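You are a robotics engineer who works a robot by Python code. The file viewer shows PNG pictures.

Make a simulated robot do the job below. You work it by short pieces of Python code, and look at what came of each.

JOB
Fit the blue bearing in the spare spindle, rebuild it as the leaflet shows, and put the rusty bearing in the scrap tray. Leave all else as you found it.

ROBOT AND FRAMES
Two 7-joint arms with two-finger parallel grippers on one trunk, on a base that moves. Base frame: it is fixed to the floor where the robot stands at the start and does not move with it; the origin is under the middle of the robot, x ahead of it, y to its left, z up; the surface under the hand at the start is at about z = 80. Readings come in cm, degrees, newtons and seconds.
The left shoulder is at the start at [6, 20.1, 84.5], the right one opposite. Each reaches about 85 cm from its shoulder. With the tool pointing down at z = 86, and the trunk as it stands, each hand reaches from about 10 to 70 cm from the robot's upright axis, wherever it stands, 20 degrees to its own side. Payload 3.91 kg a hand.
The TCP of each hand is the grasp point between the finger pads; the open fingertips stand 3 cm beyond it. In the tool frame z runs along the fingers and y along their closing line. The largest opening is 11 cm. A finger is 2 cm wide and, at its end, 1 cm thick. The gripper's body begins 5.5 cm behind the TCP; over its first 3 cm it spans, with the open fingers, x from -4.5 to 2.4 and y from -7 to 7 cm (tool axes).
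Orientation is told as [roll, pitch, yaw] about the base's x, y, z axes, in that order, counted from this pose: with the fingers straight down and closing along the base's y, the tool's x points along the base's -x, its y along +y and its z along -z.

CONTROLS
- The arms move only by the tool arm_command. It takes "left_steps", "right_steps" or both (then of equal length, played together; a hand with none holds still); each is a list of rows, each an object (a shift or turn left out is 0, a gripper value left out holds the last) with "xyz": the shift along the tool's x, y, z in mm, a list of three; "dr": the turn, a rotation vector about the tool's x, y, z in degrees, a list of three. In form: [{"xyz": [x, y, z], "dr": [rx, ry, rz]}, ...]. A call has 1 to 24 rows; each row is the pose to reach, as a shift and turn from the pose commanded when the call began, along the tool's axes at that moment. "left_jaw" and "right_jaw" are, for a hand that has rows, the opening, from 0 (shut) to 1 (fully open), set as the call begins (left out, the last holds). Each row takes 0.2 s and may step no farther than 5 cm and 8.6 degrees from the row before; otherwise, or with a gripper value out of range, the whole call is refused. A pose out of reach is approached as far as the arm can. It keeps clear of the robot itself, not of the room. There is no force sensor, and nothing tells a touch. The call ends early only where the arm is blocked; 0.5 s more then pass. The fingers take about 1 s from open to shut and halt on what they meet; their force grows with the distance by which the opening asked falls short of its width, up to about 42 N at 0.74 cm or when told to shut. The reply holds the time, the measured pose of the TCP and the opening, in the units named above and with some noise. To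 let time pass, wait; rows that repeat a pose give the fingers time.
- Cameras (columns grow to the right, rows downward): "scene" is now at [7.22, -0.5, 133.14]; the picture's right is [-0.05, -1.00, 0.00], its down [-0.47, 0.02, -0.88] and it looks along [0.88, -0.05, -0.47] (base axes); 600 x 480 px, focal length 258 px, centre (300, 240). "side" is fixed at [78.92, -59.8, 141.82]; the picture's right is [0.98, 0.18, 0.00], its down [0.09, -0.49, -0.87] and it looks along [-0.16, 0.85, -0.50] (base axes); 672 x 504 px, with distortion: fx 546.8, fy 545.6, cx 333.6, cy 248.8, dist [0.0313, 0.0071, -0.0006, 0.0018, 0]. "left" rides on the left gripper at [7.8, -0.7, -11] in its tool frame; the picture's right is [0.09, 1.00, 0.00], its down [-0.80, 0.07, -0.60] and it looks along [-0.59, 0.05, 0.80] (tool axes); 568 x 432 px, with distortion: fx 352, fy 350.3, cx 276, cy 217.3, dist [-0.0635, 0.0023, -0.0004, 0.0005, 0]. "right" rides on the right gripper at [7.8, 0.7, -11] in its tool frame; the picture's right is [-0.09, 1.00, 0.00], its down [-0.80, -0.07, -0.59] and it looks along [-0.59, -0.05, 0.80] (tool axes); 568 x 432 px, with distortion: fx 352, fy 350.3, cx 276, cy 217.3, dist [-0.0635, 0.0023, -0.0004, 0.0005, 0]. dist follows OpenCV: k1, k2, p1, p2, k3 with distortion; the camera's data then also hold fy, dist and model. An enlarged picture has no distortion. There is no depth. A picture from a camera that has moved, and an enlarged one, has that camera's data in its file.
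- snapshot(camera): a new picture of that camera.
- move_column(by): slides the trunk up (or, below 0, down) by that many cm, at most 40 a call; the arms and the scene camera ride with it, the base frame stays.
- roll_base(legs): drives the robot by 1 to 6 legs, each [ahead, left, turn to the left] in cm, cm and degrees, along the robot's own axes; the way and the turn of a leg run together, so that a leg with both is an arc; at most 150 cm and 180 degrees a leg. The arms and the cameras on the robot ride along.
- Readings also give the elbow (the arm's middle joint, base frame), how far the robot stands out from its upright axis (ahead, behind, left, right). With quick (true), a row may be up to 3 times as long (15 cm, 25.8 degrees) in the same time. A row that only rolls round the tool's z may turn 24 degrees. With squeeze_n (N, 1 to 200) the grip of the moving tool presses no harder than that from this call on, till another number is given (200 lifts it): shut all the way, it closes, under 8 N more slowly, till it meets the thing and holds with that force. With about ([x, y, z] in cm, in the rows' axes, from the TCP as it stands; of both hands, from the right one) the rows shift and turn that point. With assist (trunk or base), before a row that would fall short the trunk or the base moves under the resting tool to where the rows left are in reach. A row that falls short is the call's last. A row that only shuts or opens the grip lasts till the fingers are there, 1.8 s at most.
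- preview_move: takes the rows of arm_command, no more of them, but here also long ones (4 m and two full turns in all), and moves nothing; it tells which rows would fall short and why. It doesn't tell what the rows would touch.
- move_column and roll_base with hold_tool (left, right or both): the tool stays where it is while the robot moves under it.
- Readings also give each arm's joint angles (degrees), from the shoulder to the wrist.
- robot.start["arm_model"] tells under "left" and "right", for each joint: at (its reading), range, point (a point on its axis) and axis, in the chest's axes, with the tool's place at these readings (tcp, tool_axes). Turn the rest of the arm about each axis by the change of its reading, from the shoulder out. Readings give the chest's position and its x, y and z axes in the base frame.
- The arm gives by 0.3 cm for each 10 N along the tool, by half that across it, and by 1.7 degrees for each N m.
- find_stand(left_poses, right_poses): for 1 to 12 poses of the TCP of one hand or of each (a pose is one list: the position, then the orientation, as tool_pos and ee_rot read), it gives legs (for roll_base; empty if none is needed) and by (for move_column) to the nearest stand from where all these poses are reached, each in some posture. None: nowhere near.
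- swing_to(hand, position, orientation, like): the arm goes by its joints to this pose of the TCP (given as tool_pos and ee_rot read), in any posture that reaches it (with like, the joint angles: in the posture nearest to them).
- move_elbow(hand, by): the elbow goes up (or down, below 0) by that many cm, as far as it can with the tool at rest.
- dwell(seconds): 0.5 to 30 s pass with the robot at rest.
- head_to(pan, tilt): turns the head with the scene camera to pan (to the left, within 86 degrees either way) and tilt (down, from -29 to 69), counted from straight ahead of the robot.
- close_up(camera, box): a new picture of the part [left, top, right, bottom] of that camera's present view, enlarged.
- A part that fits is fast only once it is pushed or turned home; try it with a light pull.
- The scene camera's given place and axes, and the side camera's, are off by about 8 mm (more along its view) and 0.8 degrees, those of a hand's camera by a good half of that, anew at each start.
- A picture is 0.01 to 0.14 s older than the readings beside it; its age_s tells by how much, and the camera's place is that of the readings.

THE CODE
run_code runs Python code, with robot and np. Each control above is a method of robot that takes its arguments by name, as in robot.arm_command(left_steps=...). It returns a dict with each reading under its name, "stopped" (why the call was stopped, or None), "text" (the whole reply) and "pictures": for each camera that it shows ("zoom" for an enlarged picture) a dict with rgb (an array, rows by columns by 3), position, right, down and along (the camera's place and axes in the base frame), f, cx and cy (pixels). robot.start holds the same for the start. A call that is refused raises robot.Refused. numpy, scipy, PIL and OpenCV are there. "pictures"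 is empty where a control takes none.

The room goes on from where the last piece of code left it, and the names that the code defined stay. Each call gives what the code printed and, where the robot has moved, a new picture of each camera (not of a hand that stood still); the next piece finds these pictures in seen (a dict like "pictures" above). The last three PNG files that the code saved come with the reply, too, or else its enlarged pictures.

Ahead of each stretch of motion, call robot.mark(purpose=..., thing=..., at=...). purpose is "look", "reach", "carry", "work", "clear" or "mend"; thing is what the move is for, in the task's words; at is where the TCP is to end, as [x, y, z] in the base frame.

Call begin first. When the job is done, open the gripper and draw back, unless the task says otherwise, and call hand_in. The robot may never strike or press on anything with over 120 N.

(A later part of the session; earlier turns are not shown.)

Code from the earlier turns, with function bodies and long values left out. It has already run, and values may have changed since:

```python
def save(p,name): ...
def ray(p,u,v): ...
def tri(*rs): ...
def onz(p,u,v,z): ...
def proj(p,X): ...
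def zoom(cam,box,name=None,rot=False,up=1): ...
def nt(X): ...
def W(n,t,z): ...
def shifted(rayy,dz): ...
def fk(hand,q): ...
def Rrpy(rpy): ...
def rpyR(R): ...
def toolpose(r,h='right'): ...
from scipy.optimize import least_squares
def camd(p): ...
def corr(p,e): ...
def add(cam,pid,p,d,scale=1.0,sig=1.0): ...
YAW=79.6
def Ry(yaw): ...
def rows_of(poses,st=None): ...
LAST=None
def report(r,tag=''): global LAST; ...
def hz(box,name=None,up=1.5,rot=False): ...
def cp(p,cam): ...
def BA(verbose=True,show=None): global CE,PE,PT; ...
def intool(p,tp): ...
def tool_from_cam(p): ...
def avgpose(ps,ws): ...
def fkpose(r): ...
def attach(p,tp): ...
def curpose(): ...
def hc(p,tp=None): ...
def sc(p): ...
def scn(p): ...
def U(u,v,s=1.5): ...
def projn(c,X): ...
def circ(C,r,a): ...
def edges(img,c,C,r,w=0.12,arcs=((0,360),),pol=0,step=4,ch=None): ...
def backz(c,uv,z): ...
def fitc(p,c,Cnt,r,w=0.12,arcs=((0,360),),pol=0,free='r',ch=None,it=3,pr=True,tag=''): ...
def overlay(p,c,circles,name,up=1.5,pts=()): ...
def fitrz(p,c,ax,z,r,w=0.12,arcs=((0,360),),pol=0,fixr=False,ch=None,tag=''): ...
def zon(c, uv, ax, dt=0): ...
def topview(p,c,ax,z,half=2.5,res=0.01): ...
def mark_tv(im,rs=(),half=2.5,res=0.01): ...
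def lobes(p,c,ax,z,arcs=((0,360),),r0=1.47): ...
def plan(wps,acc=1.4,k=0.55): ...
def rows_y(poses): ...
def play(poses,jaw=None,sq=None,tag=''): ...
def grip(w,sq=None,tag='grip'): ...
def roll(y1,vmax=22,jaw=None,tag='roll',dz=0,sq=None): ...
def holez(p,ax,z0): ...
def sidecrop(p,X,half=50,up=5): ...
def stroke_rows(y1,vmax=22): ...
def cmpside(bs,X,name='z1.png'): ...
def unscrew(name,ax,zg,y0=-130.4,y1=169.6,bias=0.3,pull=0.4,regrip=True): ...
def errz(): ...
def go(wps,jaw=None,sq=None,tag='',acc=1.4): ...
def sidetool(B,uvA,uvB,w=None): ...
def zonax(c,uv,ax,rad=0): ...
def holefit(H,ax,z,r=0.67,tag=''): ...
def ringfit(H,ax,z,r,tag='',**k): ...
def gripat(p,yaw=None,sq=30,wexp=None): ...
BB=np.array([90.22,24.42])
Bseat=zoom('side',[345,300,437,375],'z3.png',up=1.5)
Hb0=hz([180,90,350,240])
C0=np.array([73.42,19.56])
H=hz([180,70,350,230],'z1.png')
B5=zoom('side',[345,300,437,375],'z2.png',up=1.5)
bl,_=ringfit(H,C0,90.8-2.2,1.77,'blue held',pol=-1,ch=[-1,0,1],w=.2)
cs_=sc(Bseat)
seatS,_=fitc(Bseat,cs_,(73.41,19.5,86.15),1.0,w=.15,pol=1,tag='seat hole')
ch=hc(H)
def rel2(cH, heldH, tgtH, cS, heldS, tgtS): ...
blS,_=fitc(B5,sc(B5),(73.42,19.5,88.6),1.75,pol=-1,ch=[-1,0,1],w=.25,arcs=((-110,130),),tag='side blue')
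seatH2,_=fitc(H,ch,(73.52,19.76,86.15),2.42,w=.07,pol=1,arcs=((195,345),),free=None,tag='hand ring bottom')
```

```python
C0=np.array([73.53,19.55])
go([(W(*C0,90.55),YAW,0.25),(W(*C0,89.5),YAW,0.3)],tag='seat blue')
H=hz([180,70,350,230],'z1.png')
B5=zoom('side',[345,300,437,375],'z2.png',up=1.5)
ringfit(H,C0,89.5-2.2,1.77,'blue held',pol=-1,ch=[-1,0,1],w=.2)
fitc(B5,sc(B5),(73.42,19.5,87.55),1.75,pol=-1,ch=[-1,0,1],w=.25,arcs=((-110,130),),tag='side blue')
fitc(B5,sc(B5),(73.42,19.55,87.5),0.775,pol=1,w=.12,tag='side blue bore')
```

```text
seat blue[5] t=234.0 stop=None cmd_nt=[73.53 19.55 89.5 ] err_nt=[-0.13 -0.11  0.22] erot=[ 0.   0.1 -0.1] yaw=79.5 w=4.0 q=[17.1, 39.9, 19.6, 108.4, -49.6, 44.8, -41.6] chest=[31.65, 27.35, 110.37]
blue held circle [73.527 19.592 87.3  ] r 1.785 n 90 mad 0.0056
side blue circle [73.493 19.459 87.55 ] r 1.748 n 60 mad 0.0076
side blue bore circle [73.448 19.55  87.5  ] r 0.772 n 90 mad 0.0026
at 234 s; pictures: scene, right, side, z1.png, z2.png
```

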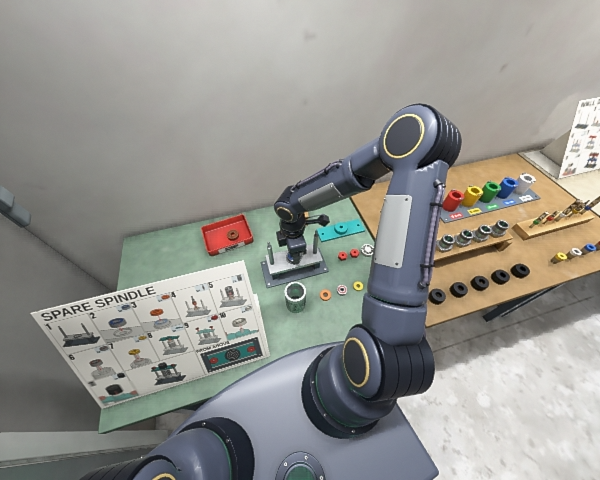

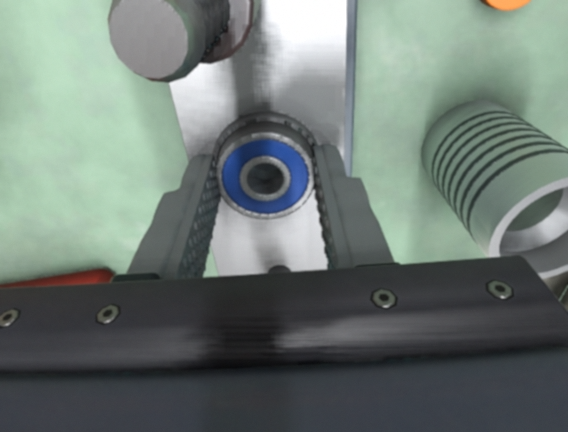

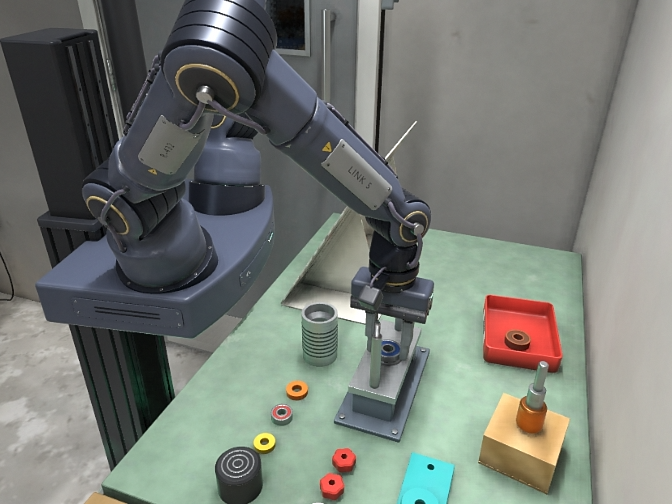

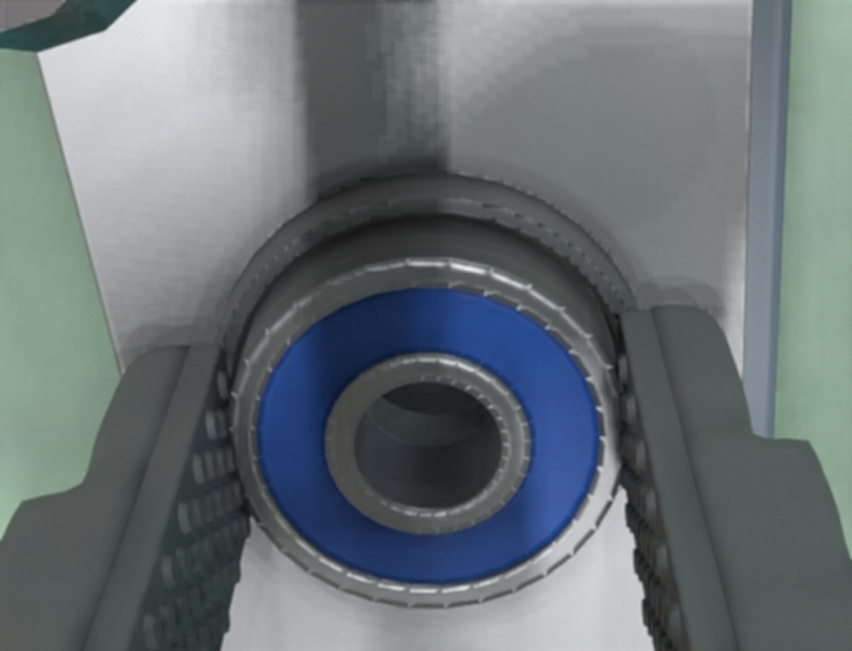

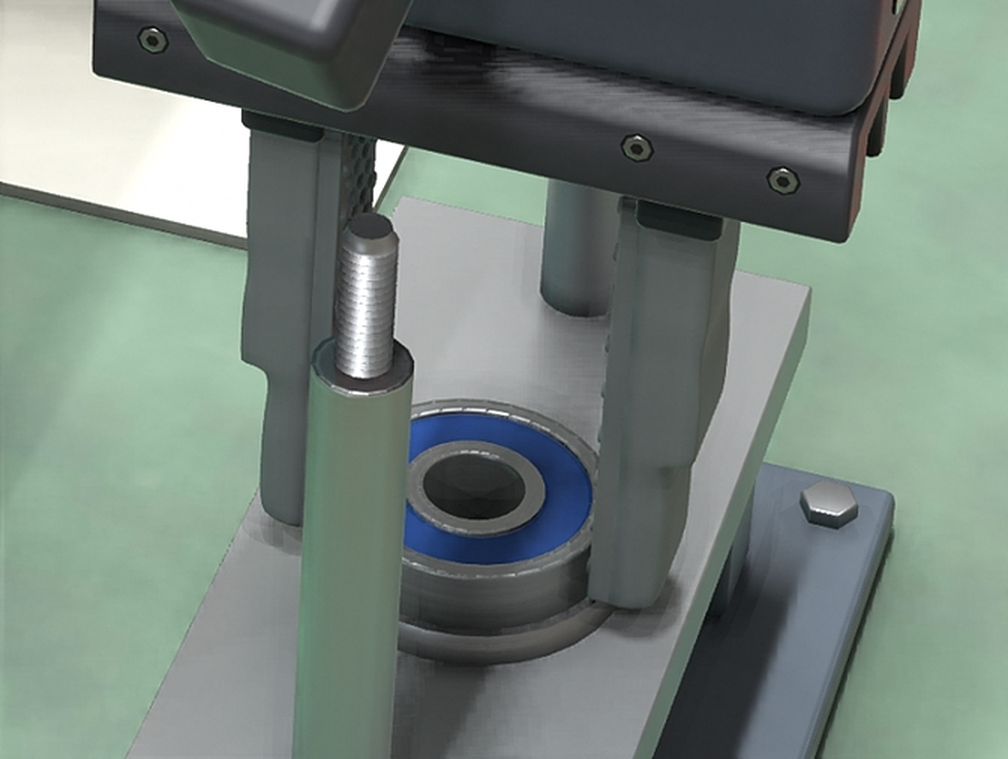

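```python
robot.mark(purpose='clear',thing='blue bearing',at=list(W(*C0,95)))
grip(5.3,tag='open')
B5=zoom('side',[345,300,437,375])
BORE,_=fitc(B5,sc(B5),(73.42,19.55,87.5),0.775,pol=1,w=.12,tag='side blue bore')
s=np.array([60.98,12.96]);zg=83.02
robot.mark(purpose='reach',thing='orange spacer',at=list(W(*s,zg)))
go([(W(*C0,95.5),YAW,2.5,2.5),(W(*s,94.5),YAW,4.0,3),(W(*s,zg+1),YAW,3.0,0),(W(*s,zg),YAW,0.7)],tag='at orange')
Bblue=zoom('side',[345,300,437,375],'z2.png',up=1.5)
BORE,_=fitc(Bblue,sc(Bblue),(73.42,19.55,87.5),0.775,pol=1,w=.12,tag='side blue bore')
H=hz([180,90,350,240],'z1.png');a,_=ringfit(H,s,80.85,1.69,'orange outer',pol=-1,ch=[1,0,-1],w=.2,arcs=((-10,190),));a,_=ringfit(H,s,80.85,0.78,'orange hole',pol=1,w=.2)
```

```text
open[1] t=234.9 stop=None cmd_nt=[73.53 19.55 89.5 ] err_nt=[ 0.09 -0.02  0.04] erot=[ 0.   0.2 -0.1] yaw=79.5 w=5.32 q=[17.0, 40.3, 19.5, 108.3, -49.8, 44.5, -41.4] chest=[31.91, 27.15, 110.34]
side blue bore circle [73.447 19.55  87.5  ] r 0.773 n 90 mad 0.0026
at orange[13] t=237.8 stop=None cmd_nt=[60.98 12.96 83.02] err_nt=[-0.01 -0.14 -0.1 ] erot=[ 0.1 -0.  -0.1] yaw=79.5 w=5.32 q=[19.7, 38.8, 3.1, 133.1, -85.1, 21.0, -13.3] chest=[31.89, 27.15, 110.34]
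side blue bore circle [73.447 19.552 87.5  ] r 0.777 n 90 mad 0.0045
orange outer circle [60.918 12.947 80.85 ] r 1.699 n 50 mad 0.0023
orange hole circle [60.918 12.93  80.85 ] r 0.772 n 90 mad 0.0032
at 238 s; pictures: scene, right, side, z2.png, z1.png
```

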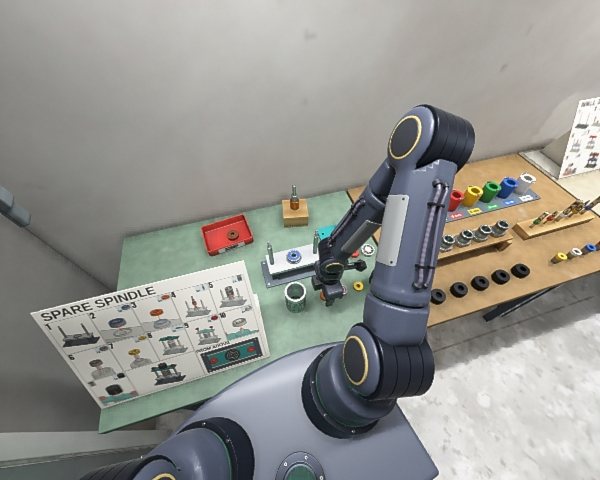

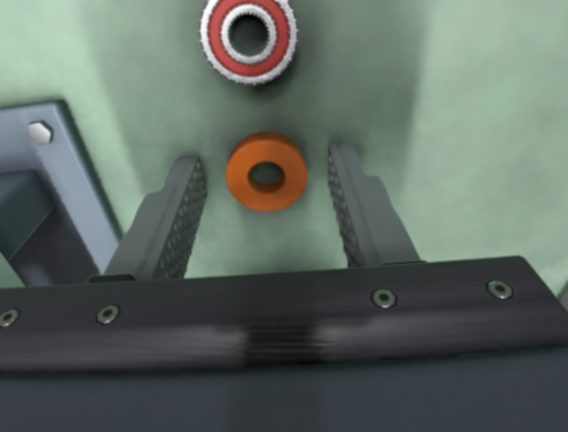

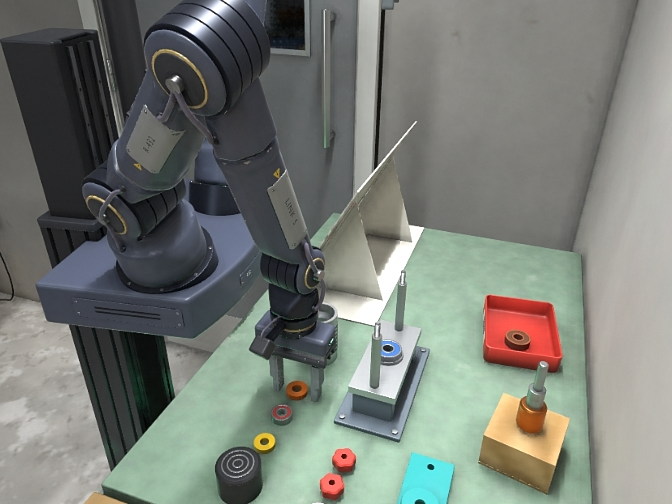

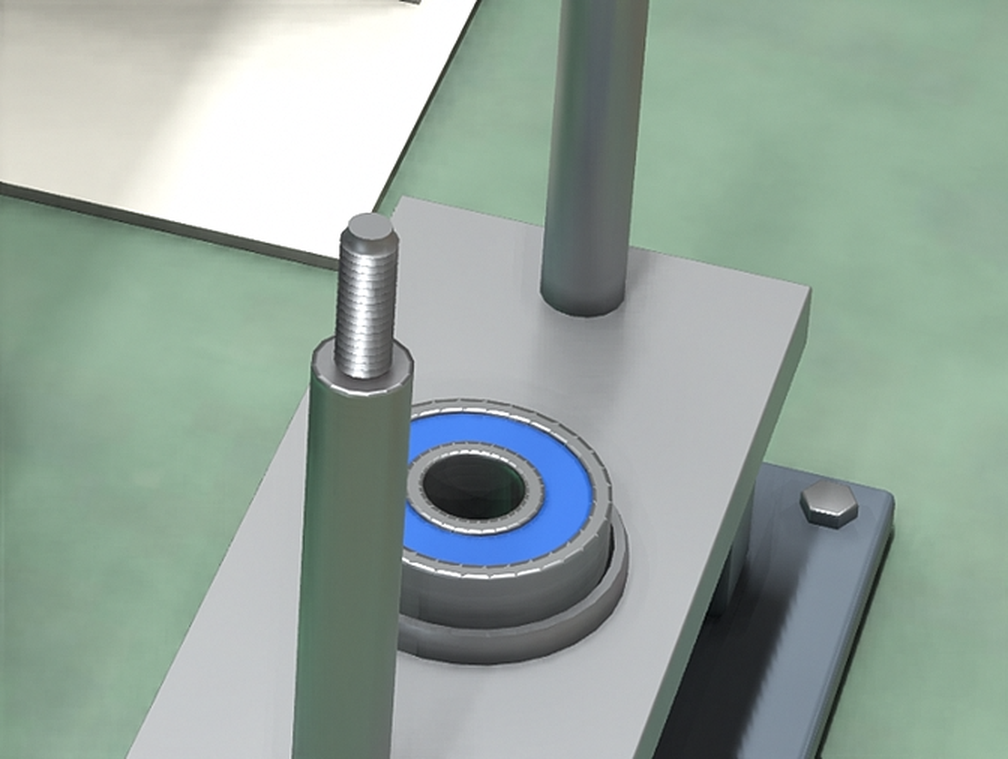

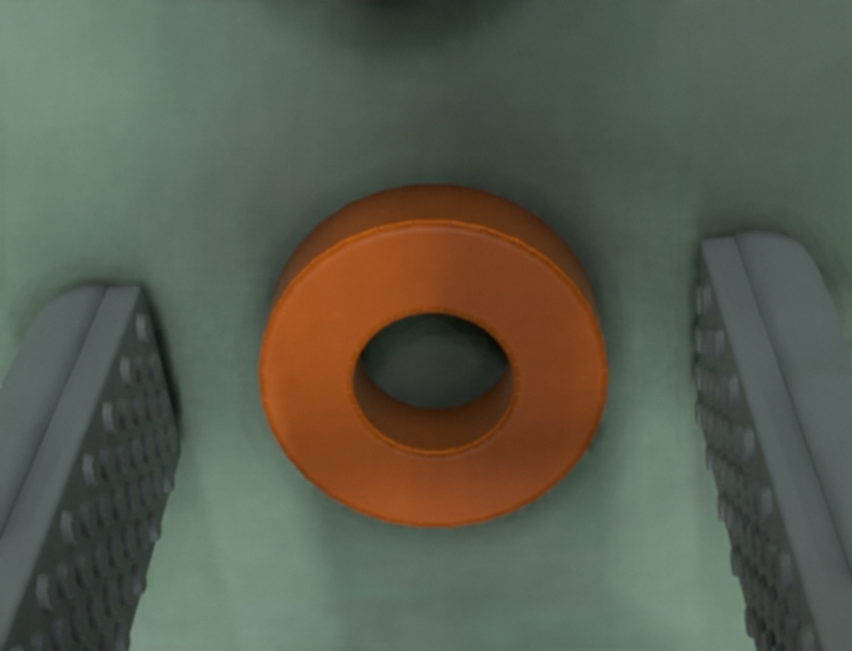

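```python
grip(0,sq=22)
assert 3.1<LAST['right_grip_width']<3.6
C0=np.array([73.58,19.63])
robot.mark(purpose='carry',thing='orange spacer',at=list(W(*C0,90.7)))
go([(W(*s,94.5),YAW,3.5,3),(W(*C0,95.5),YAW,4.0,2.2),(W(*C0,91.35),YAW,1.3)],tag='over blue')
H=hz([180,70,350,230],'z1.png')
B5=zoom('side',[345,300,437,375],'z2.png',up=1.5)
ch=hc(H)
oH,_=ringfit(H,C0,91.35-2.17,0.775,'orange hole',pol=1,w=.2)
oS,_=fitc(B5,sc(B5),(73.45,19.5,89.15),0.777,pol=1,w=.25,tag='side orange hole')
sH,_=fitc(H,ch,(73.58,19.66,86.15),2.42,w=.12,pol=1,arcs=((195,345),),free=None,tag='hand ring bottom')
overlay(H,ch,[(sH,2.42),(oH,.775)],'z1.png')
rel2(ch,oH,sH,sc(B5),oS,seatS)
```

```text
grip[1] t=239.4 stop=None cmd_nt=[60.98 12.96 83.02] err_nt=[ 0.02 -0.17 -0.11] erot=[ 0.   0.1 -0.1] yaw=79.5 w=3.33 q=[19.7, 38.8, 3.1, 133.0, -85.0, 21.1, -13.3] chest=[31.89, 27.14, 110.34]
over blue[12] t=242.2 stop=None cmd_nt=[73.58 19.63 91.35] err_nt=[-0.07 -0.15 -0.01] erot=[ 0.   0.2 -0.1] yaw=79.5 w=3.33 q=[16.8, 37.9, 20.6, 108.6, -47.8, 46.5, -42.5] chest=[31.92, 27.14, 110.36]
orange hole circle [73.589 19.686 89.18 ] r 0.78 n 90 mad 0.006
side orange hole circle [73.404 19.657 89.15 ] r 0.758 n 90 mad 0.0103
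hand ring bottom circle [73.59  19.523 86.15 ] r 2.42 n 38 mad 0.0107
held z 89.145 offset hand [0.001 0.183] side [-0.038  0.183]
at 242 s; pictures: scene, right, side, z2.png, z1.png
```

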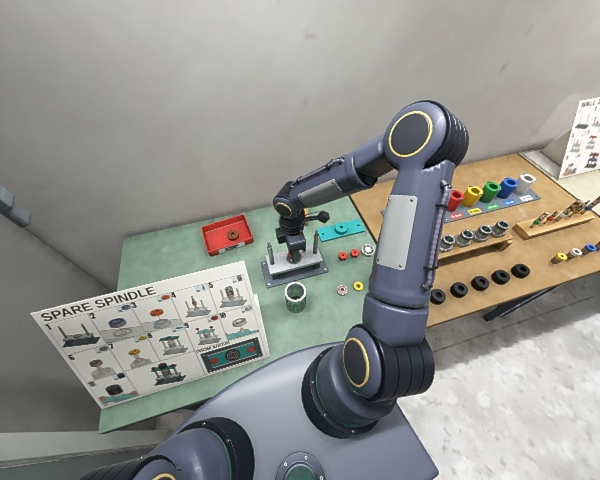

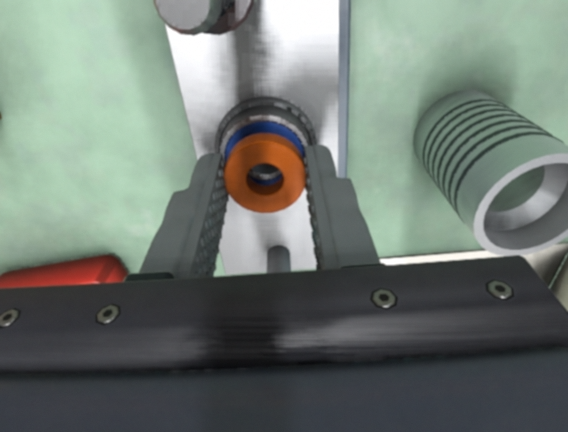

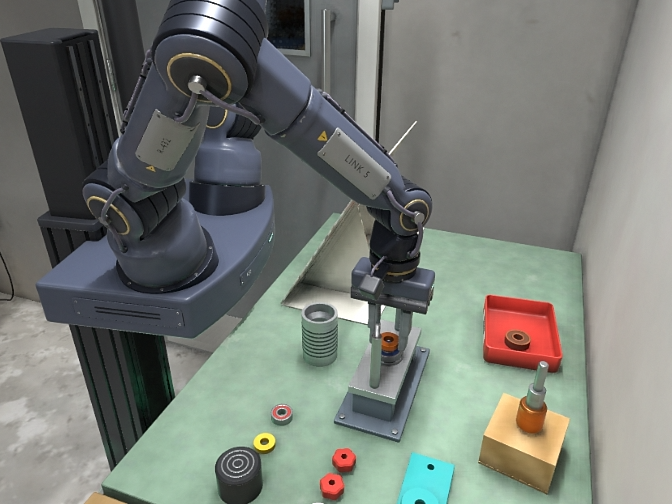

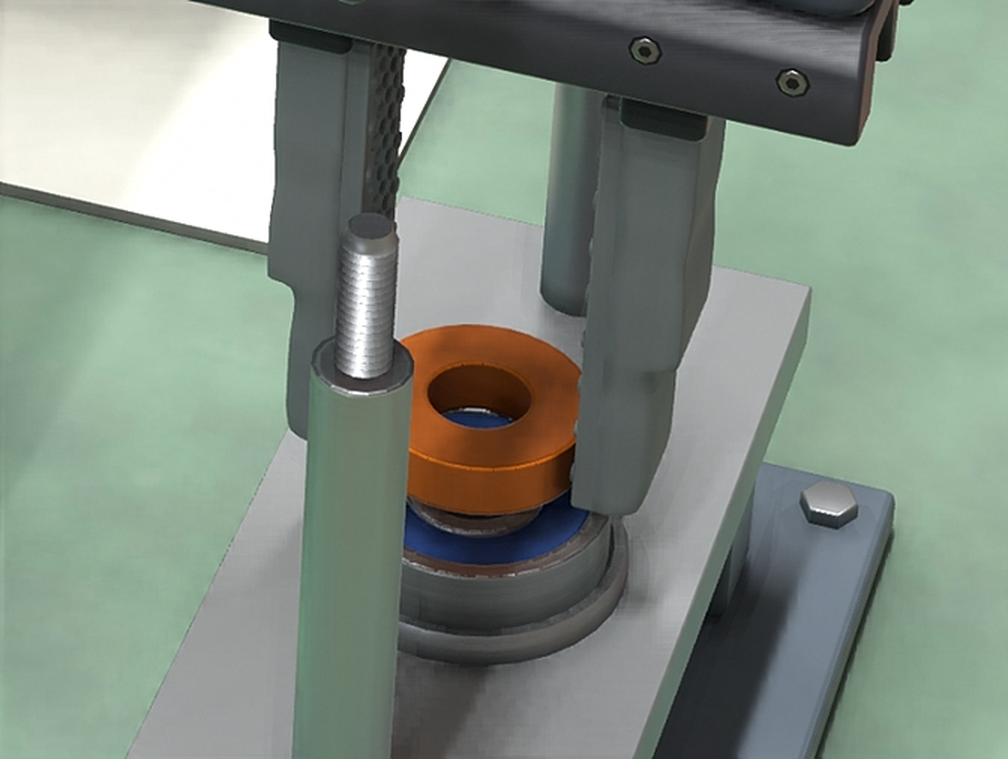

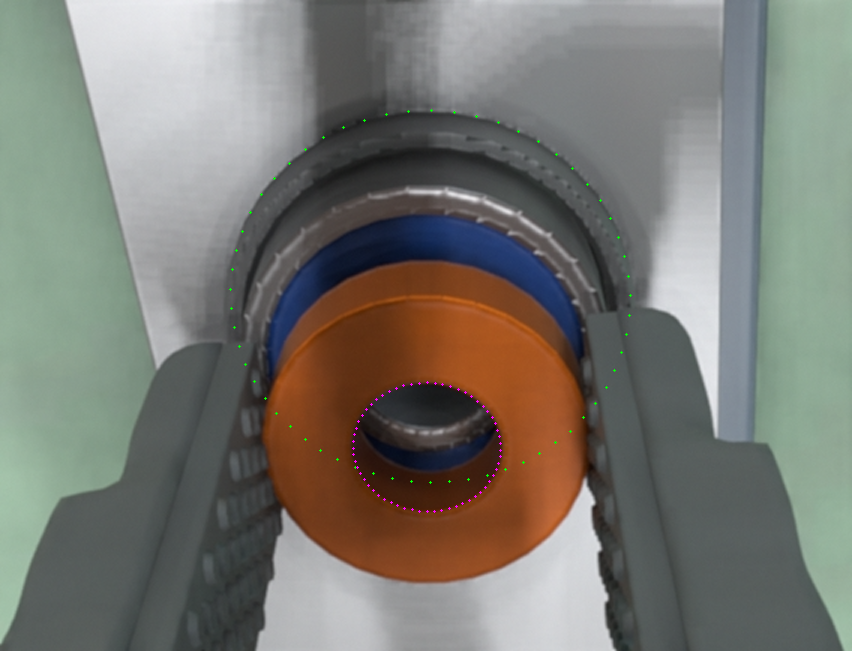

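```python
bH,_=fitc(H,ch,(73.58,19.55,87.53),1.765,w=.15,pol=-1,ch=[-1,0,1],arcs=((200,340),),free=None,tag='hand blue seal')
C0=np.array([73.60,19.46])
go([(W(*C0,91.1),YAW,0.25),(W(*C0,90.62),YAW,0.25)],tag='set orange')
H=hz([180,70,350,230],'z1.png')
B5=zoom('side',[345,300,437,375],'z2.png',up=1.5)
oS,_=fitc(B5,sc(B5),(73.45,19.5,88.47),0.777,pol=1,w=.2,tag='side orange hole')
ch=hc(H)
oH,_=ringfit(H,(73.6,19.52),90.62-2.17,0.775,'orange hole',pol=1,w=.2)
sH,_=fitc(H,ch,(73.58,19.55,86.15),2.42,w=.12,pol=1,arcs=((195,345),),free=None,tag='hand ring bottom')
rel2(ch,oH,sH,sc(B5),oS,seatS)
```

```text
hand blue seal circle [73.61  19.533 87.53 ] r 1.765 n 35 mad 0.0067
set orange[4] t=243.4 stop=None cmd_nt=[73.6  19.46 90.62] err_nt=[ 0.05 -0.18  0.16] erot=[ 0.   0.1 -0.1] yaw=79.5 w=3.33 q=[17.0, 38.6, 20.1, 108.4, -48.4, 45.8, -42.5] chest=[31.91, 27.15, 110.36]
side orange hole circle [73.513 19.534 88.47 ] r 0.759 n 90 mad 0.0107
orange hole circle [73.611 19.514 88.45 ] r 0.782 n 90 mad 0.006
hand ring bottom circle [73.482 19.51  86.15 ] r 2.42 n 38 mad 0.0071
held z 88.57 offset hand [ 0.119 -0.065] side [ 0.1   -0.065]
at 243 s; pictures: scene, right, side, z1.png, z2.png
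```

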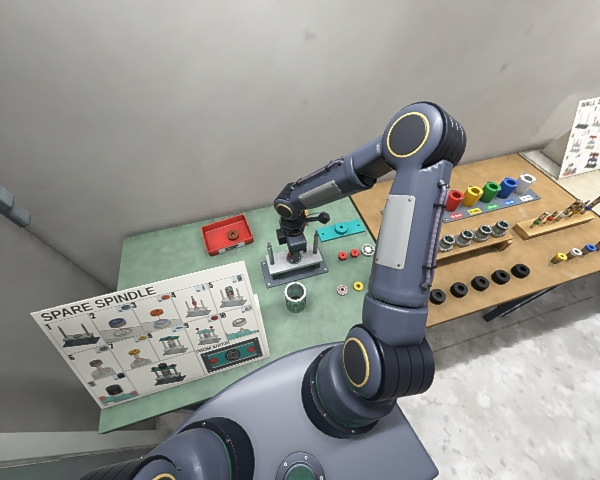

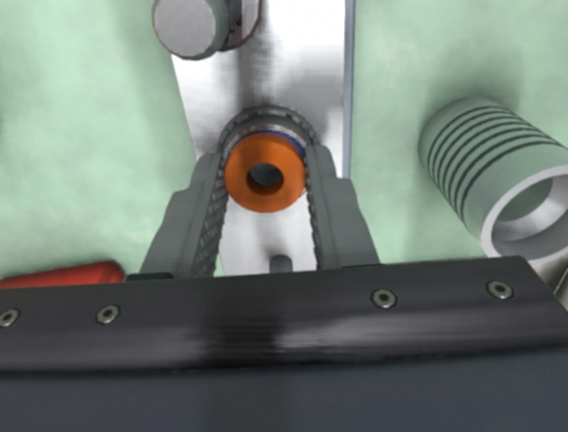

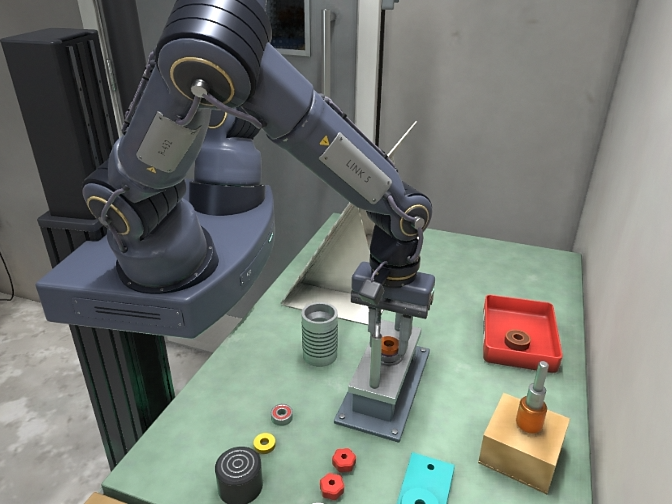

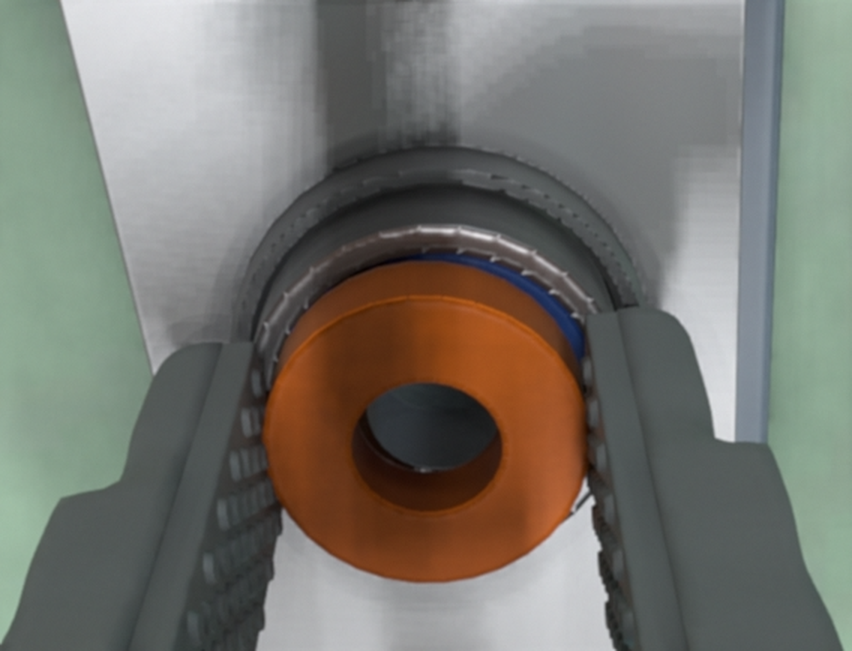

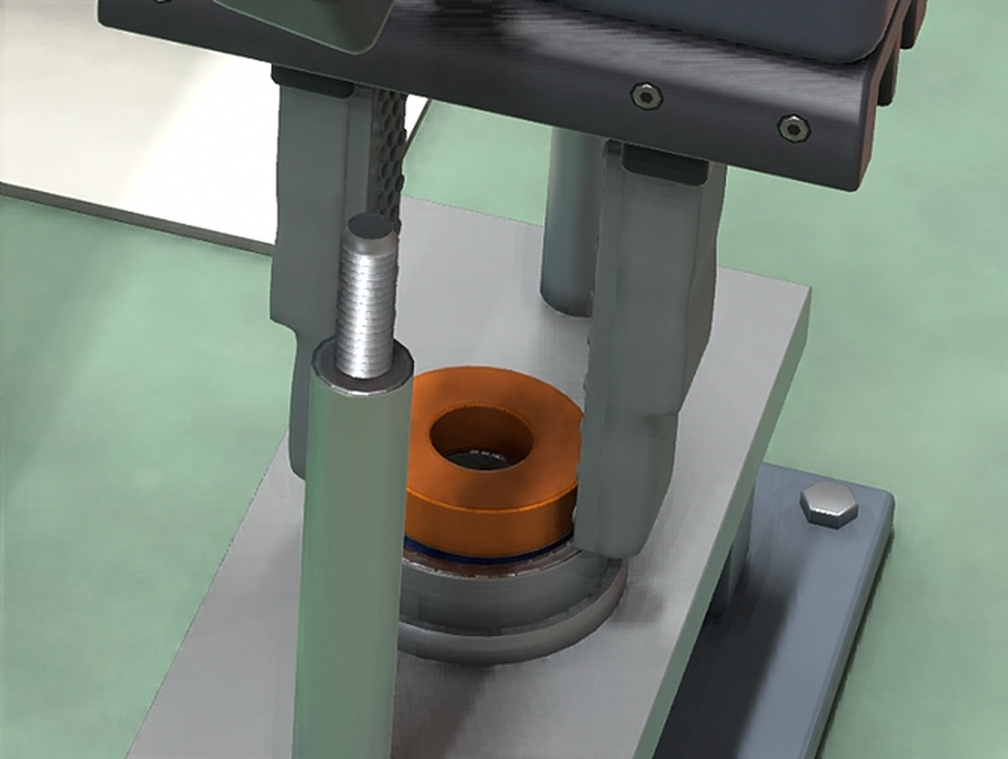

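```python
C0=np.array([73.49,19.50])
play([(W(*C0,90.6),YAW),(W(*C0,90.52),YAW)],tag='centre')
B5=zoom('side',[345,300,437,375])
oS,_=fitc(B5,sc(B5),(73.45,19.5,88.5),0.777,pol=1,w=.2,tag='side orange hole')
robot.mark(purpose='clear',thing='orange spacer',at=list(W(*C0,96)))
grip(4.8,tag='open')
H=hz([180,70,350,230],'z1.png')
B5=zoom('side',[345,300,437,375],'z2.png',up=1.5)
oS,_=fitc(B5,sc(B5),(73.45,19.5,88.5),0.777,pol=1,w=.2,tag='side orange hole')
ch=hc(H)
oH,_=ringfit(H,(73.5,19.52),88.5,0.775,'orange hole',pol=1,w=.2)
sH,_=fitc(H,ch,(73.48,19.55,86.15),2.42,w=.12,pol=1,arcs=((195,345),),free=None,tag='hand ring bottom')
rel2(ch,oH,sH,sc(B5),oS,seatS)
```

```text
centre[2] t=244.0 stop=None cmd_nt=[73.49 19.5  90.52] err_nt=[-0.04 -0.05  0.15] erot=[ 0.   0.1 -0.1] yaw=79.5 w=3.33 q=[17.0, 38.6, 20.0, 108.6, -48.5, 45.6, -42.4] chest=[31.91, 27.15, 110.36]
side orange hole circle [73.471 19.451 88.5  ] r 0.757 n 90 mad 0.0098
open[1] t=244.8 stop=None cmd_nt=[73.49 19.5  90.52] err_nt=[-0.03 -0.04  0.05] erot=[ 0.   0.2 -0.1] yaw=79.5 w=4.78 q=[16.9, 38.8, 20.0, 108.5, -48.5, 45.6, -42.3] chest=[31.91, 27.15, 110.36]
side orange hole circle [73.497 19.33  88.5  ] r 0.758 n 90 mad 0.0092
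orange hole circle [73.483 19.463 88.5  ] r 0.774 n 90 mad 0.0058
hand ring bottom circle [73.435 19.544 86.15 ] r 2.42 n 38 mad 0.0089
held z 88.387 offset hand [ 0.058 -0.016] side [ 0.025 -0.016]
at 245 s; pictures: scene, right, side, z1.png, z2.png
```

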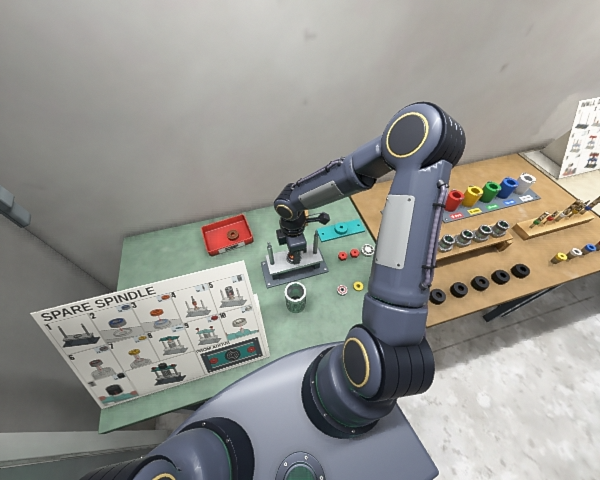

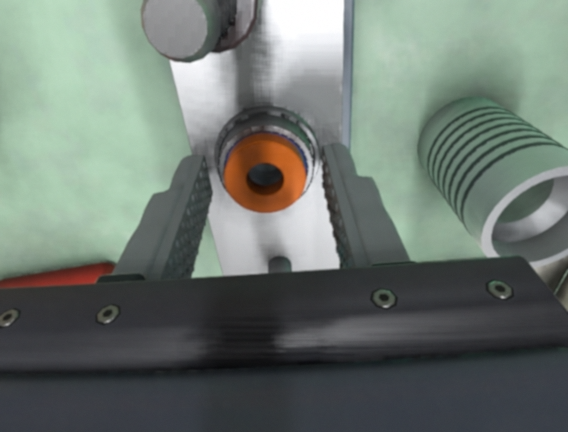

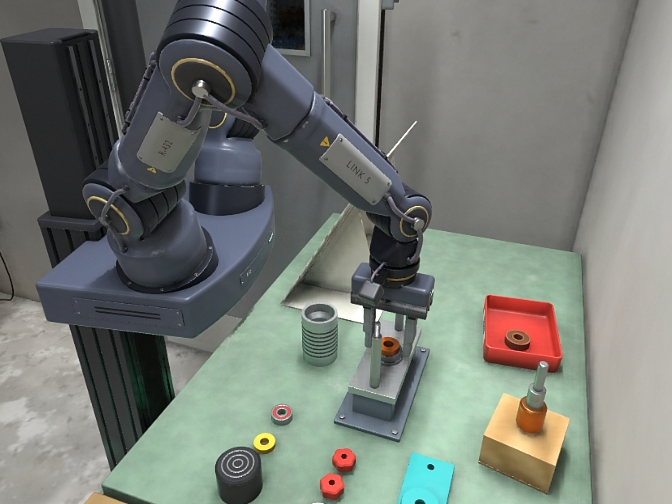

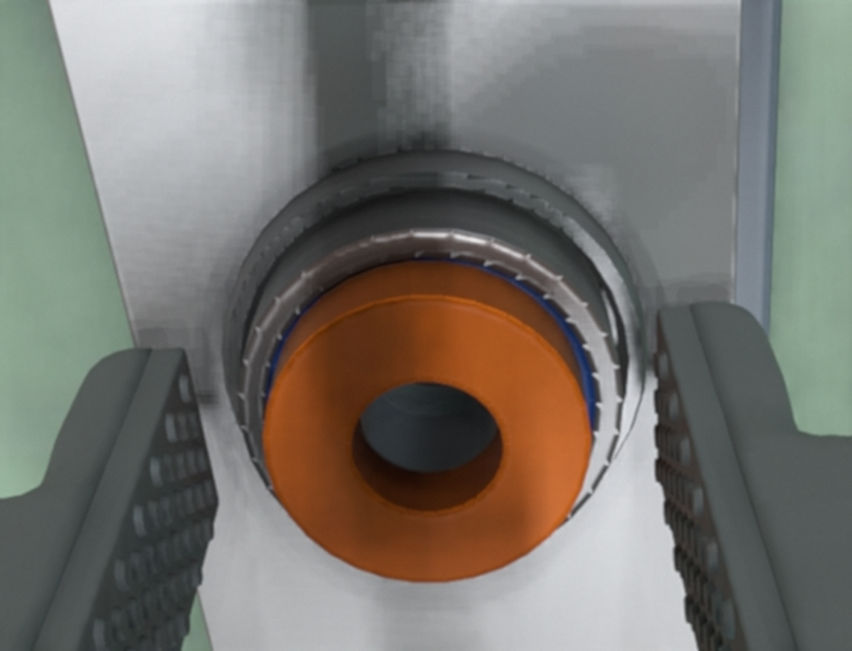

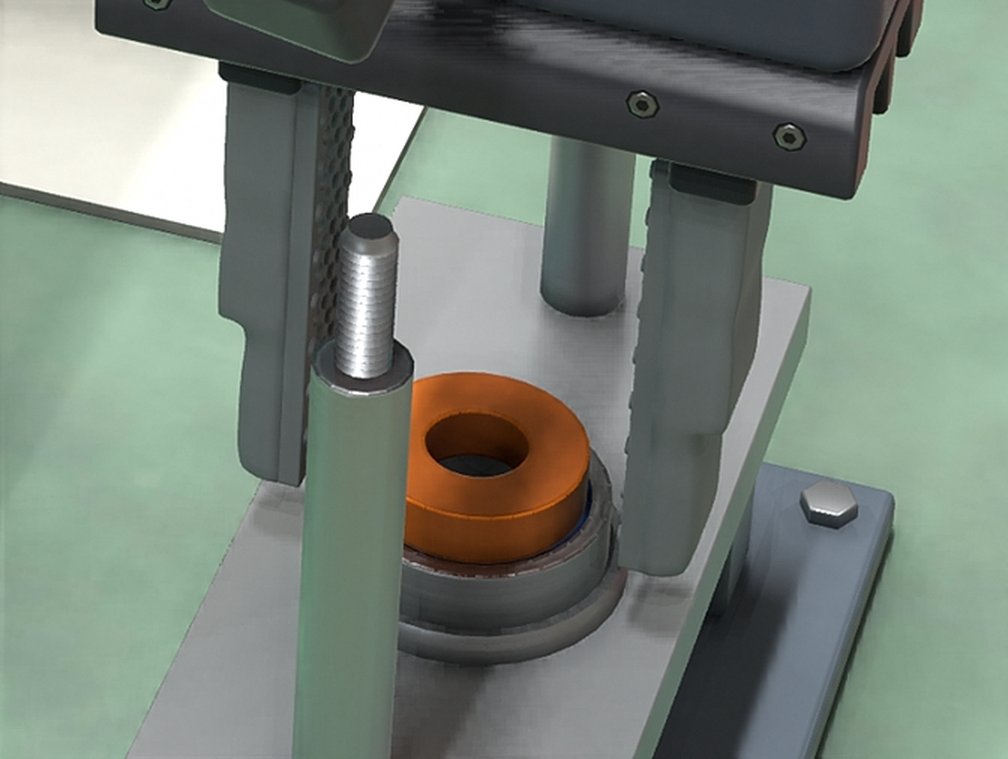

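```python
s=np.array([94.52,13.36]);zg=92.85
robot.mark(purpose='reach',thing='shaft',at=list(W(*s,zg)))
go([(W(*C0,103),YAW,3.5,3),(W(*s,103),YAW,4.5,2.8),(W(*s,zg),YAW,2.2)],tag='at shaft')
H=hz([190,60,340,270],'z1.png')
B6=zoom('side',[485,345,595,440],'z2.png',up=1.5)
ringfit(H,s,92.1,1.04,'collar',arcs=((-30,30),(150,390)),w=.2)
ringfit(H,s,85.9,1.68,'rotor bottom',arcs=((200,340),),w=.2,free=None)
```

```text
at shaft[15] t=248.2 stop=None cmd_nt=[94.52 13.36 92.85] err_nt=[-0.16 -0.34  0.09] erot=[ 0.   0.2 -0.1] yaw=79.5 w=4.78 q=[18.6, 60.2, 21.9, 51.6, -41.1, 72.3, -73.4] chest=[31.76, 27.26, 110.43]
collar circle [94.628 13.126 92.1  ] r 1.045 n 69 mad 0.0268
rotor bottom circle [94.712 13.555 85.9  ] r 1.68 n 35 mad 0.0141
at 248 s; pictures: scene, right, side, z1.png, z2.png
```

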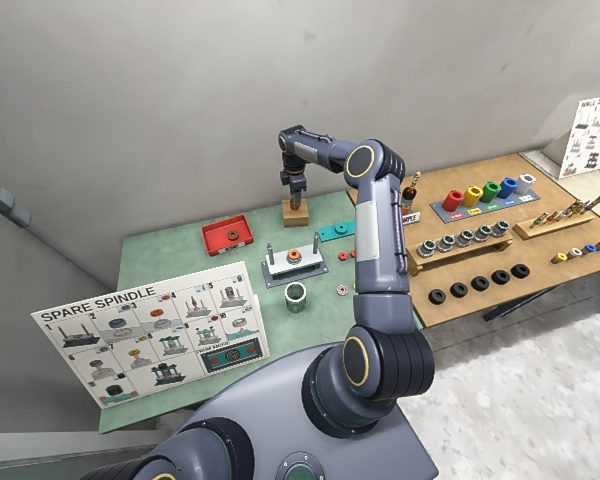

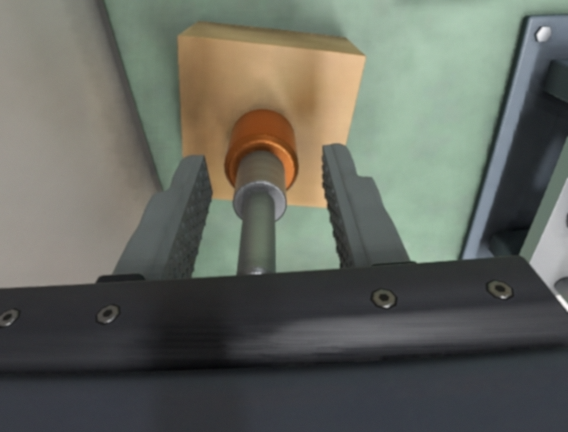

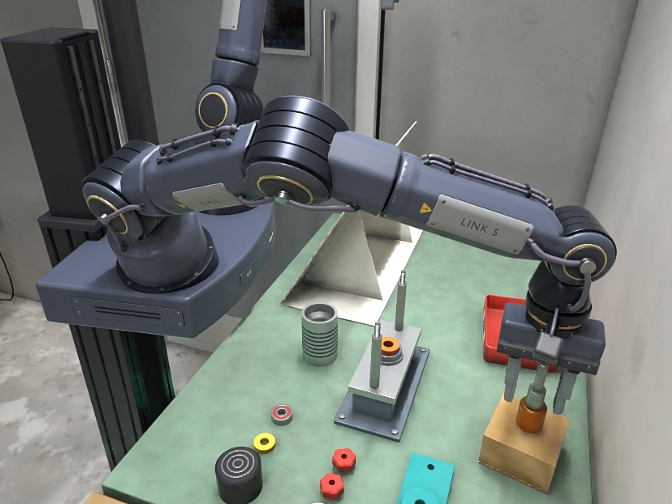

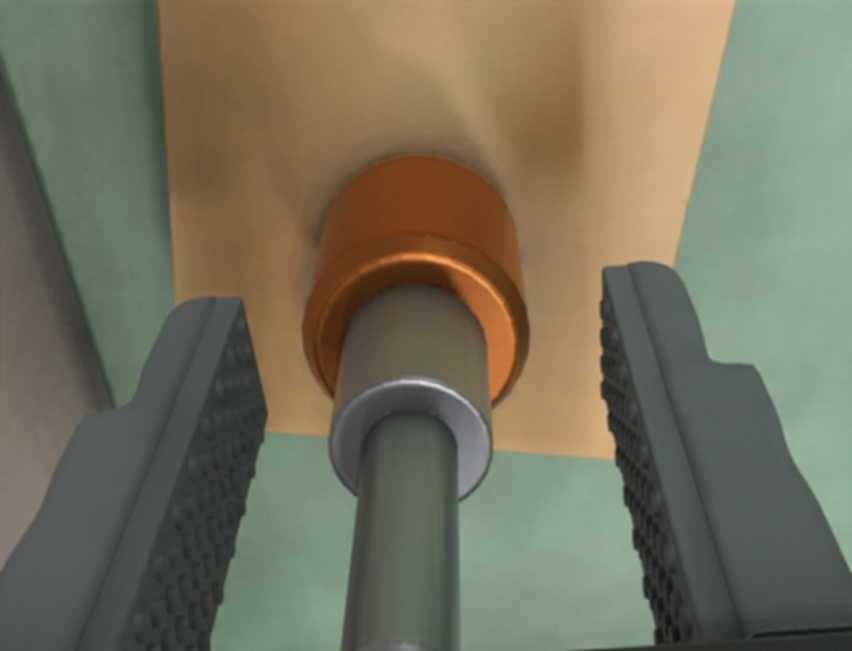

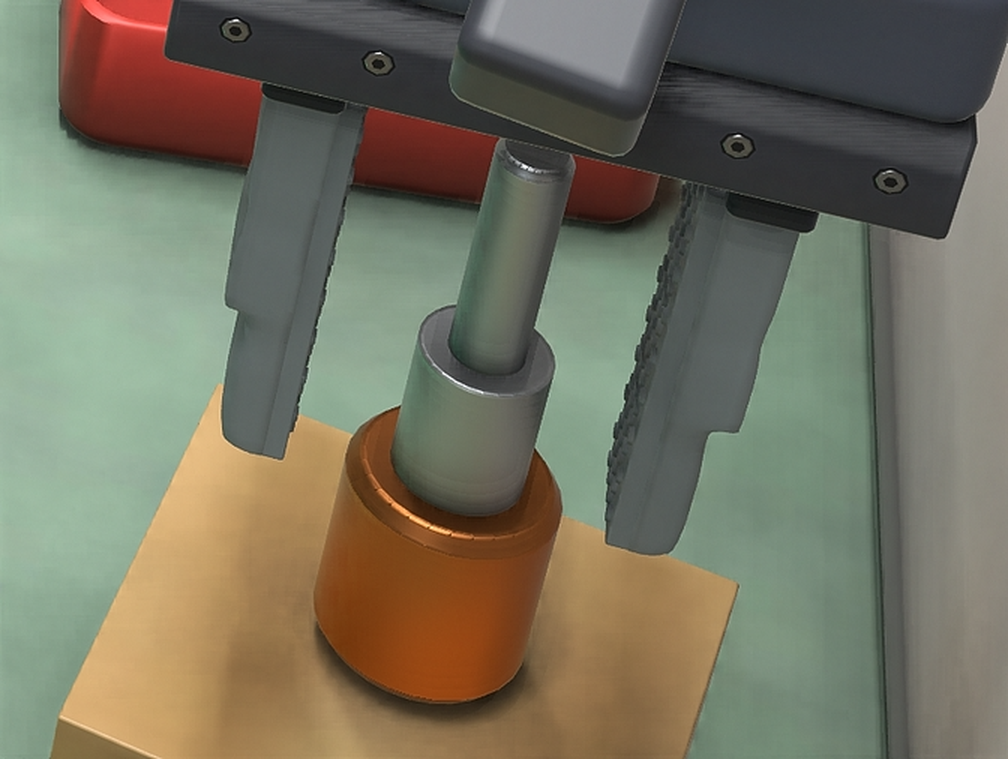

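```python
a,_=ringfit(H,(94.7,13.72),92.1,1.04,'collar',arcs=((-30,30),(150,390)),w=.12)
s=np.array([94.66,13.60])
gripat(W(*s,zg),sq=35,wexp=2.1)
H0=hz([190,60,340,270]);a,_=ringfit(H0,s+[0,.1],92.1,1.04,'collar',arcs=((-30,30),(150,390)),w=.15)
assert 1.8<LAST['right_grip_width']<2.2
C0=np.array([73.50,19.47])
robot.mark(purpose='carry',thing='shaft',at=list(W(*C0,95.8)))
s2=np.array([94.58,13.45])
go([(W(*s2,94.2),YAW,0.6,0),(W(*s2,99),YAW,1.0,0),(W(*s2,103.5),YAW,2.5,3),(W(*C0,104),YAW,4.0,2),(W(*C0,101.3),YAW,1.0)],tag='over spacer',acc=1.1)
Ht=hz([245,70,295,108],'z1.png')
B5=zoom('side',[345,300,437,375],'z2.png',up=1.5)
H=hz([190,30,340,240],'z3.png')
```

```text
collar circle [94.764 13.7   92.1  ] r 1.034 n 75 mad 0.0087
grip[4] t=249.5 stop=None cmd_nt=[94.66 13.6  92.85] err_nt=[ 0.06 -0.16  0.  ] erot=[-0.2 -0.1  0. ] yaw=79.6 w=2.08 q=[18.0, 60.5, 21.8, 50.9, -41.2, 72.4, -73.1] chest=[31.74, 27.27, 110.43]
collar circle [94.652 13.532 92.1  ] r 1.019 n 75 mad 0.0042
over spacer[18] t=253.5 stop=None cmd_nt=[ 73.5   19.47 101.3 ] err_nt=[ 0.14 -0.15  0.13] erot=[-0.1 -0.   0. ] yaw=79.6 w=2.02 q=[16.7, 25.8, 26.5, 104.9, -36.5, 60.4, -50.7] chest=[31.75, 27.19, 110.42]
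at 254 s; pictures: scene, right, side, z1.png, z2.png, z3.png
```

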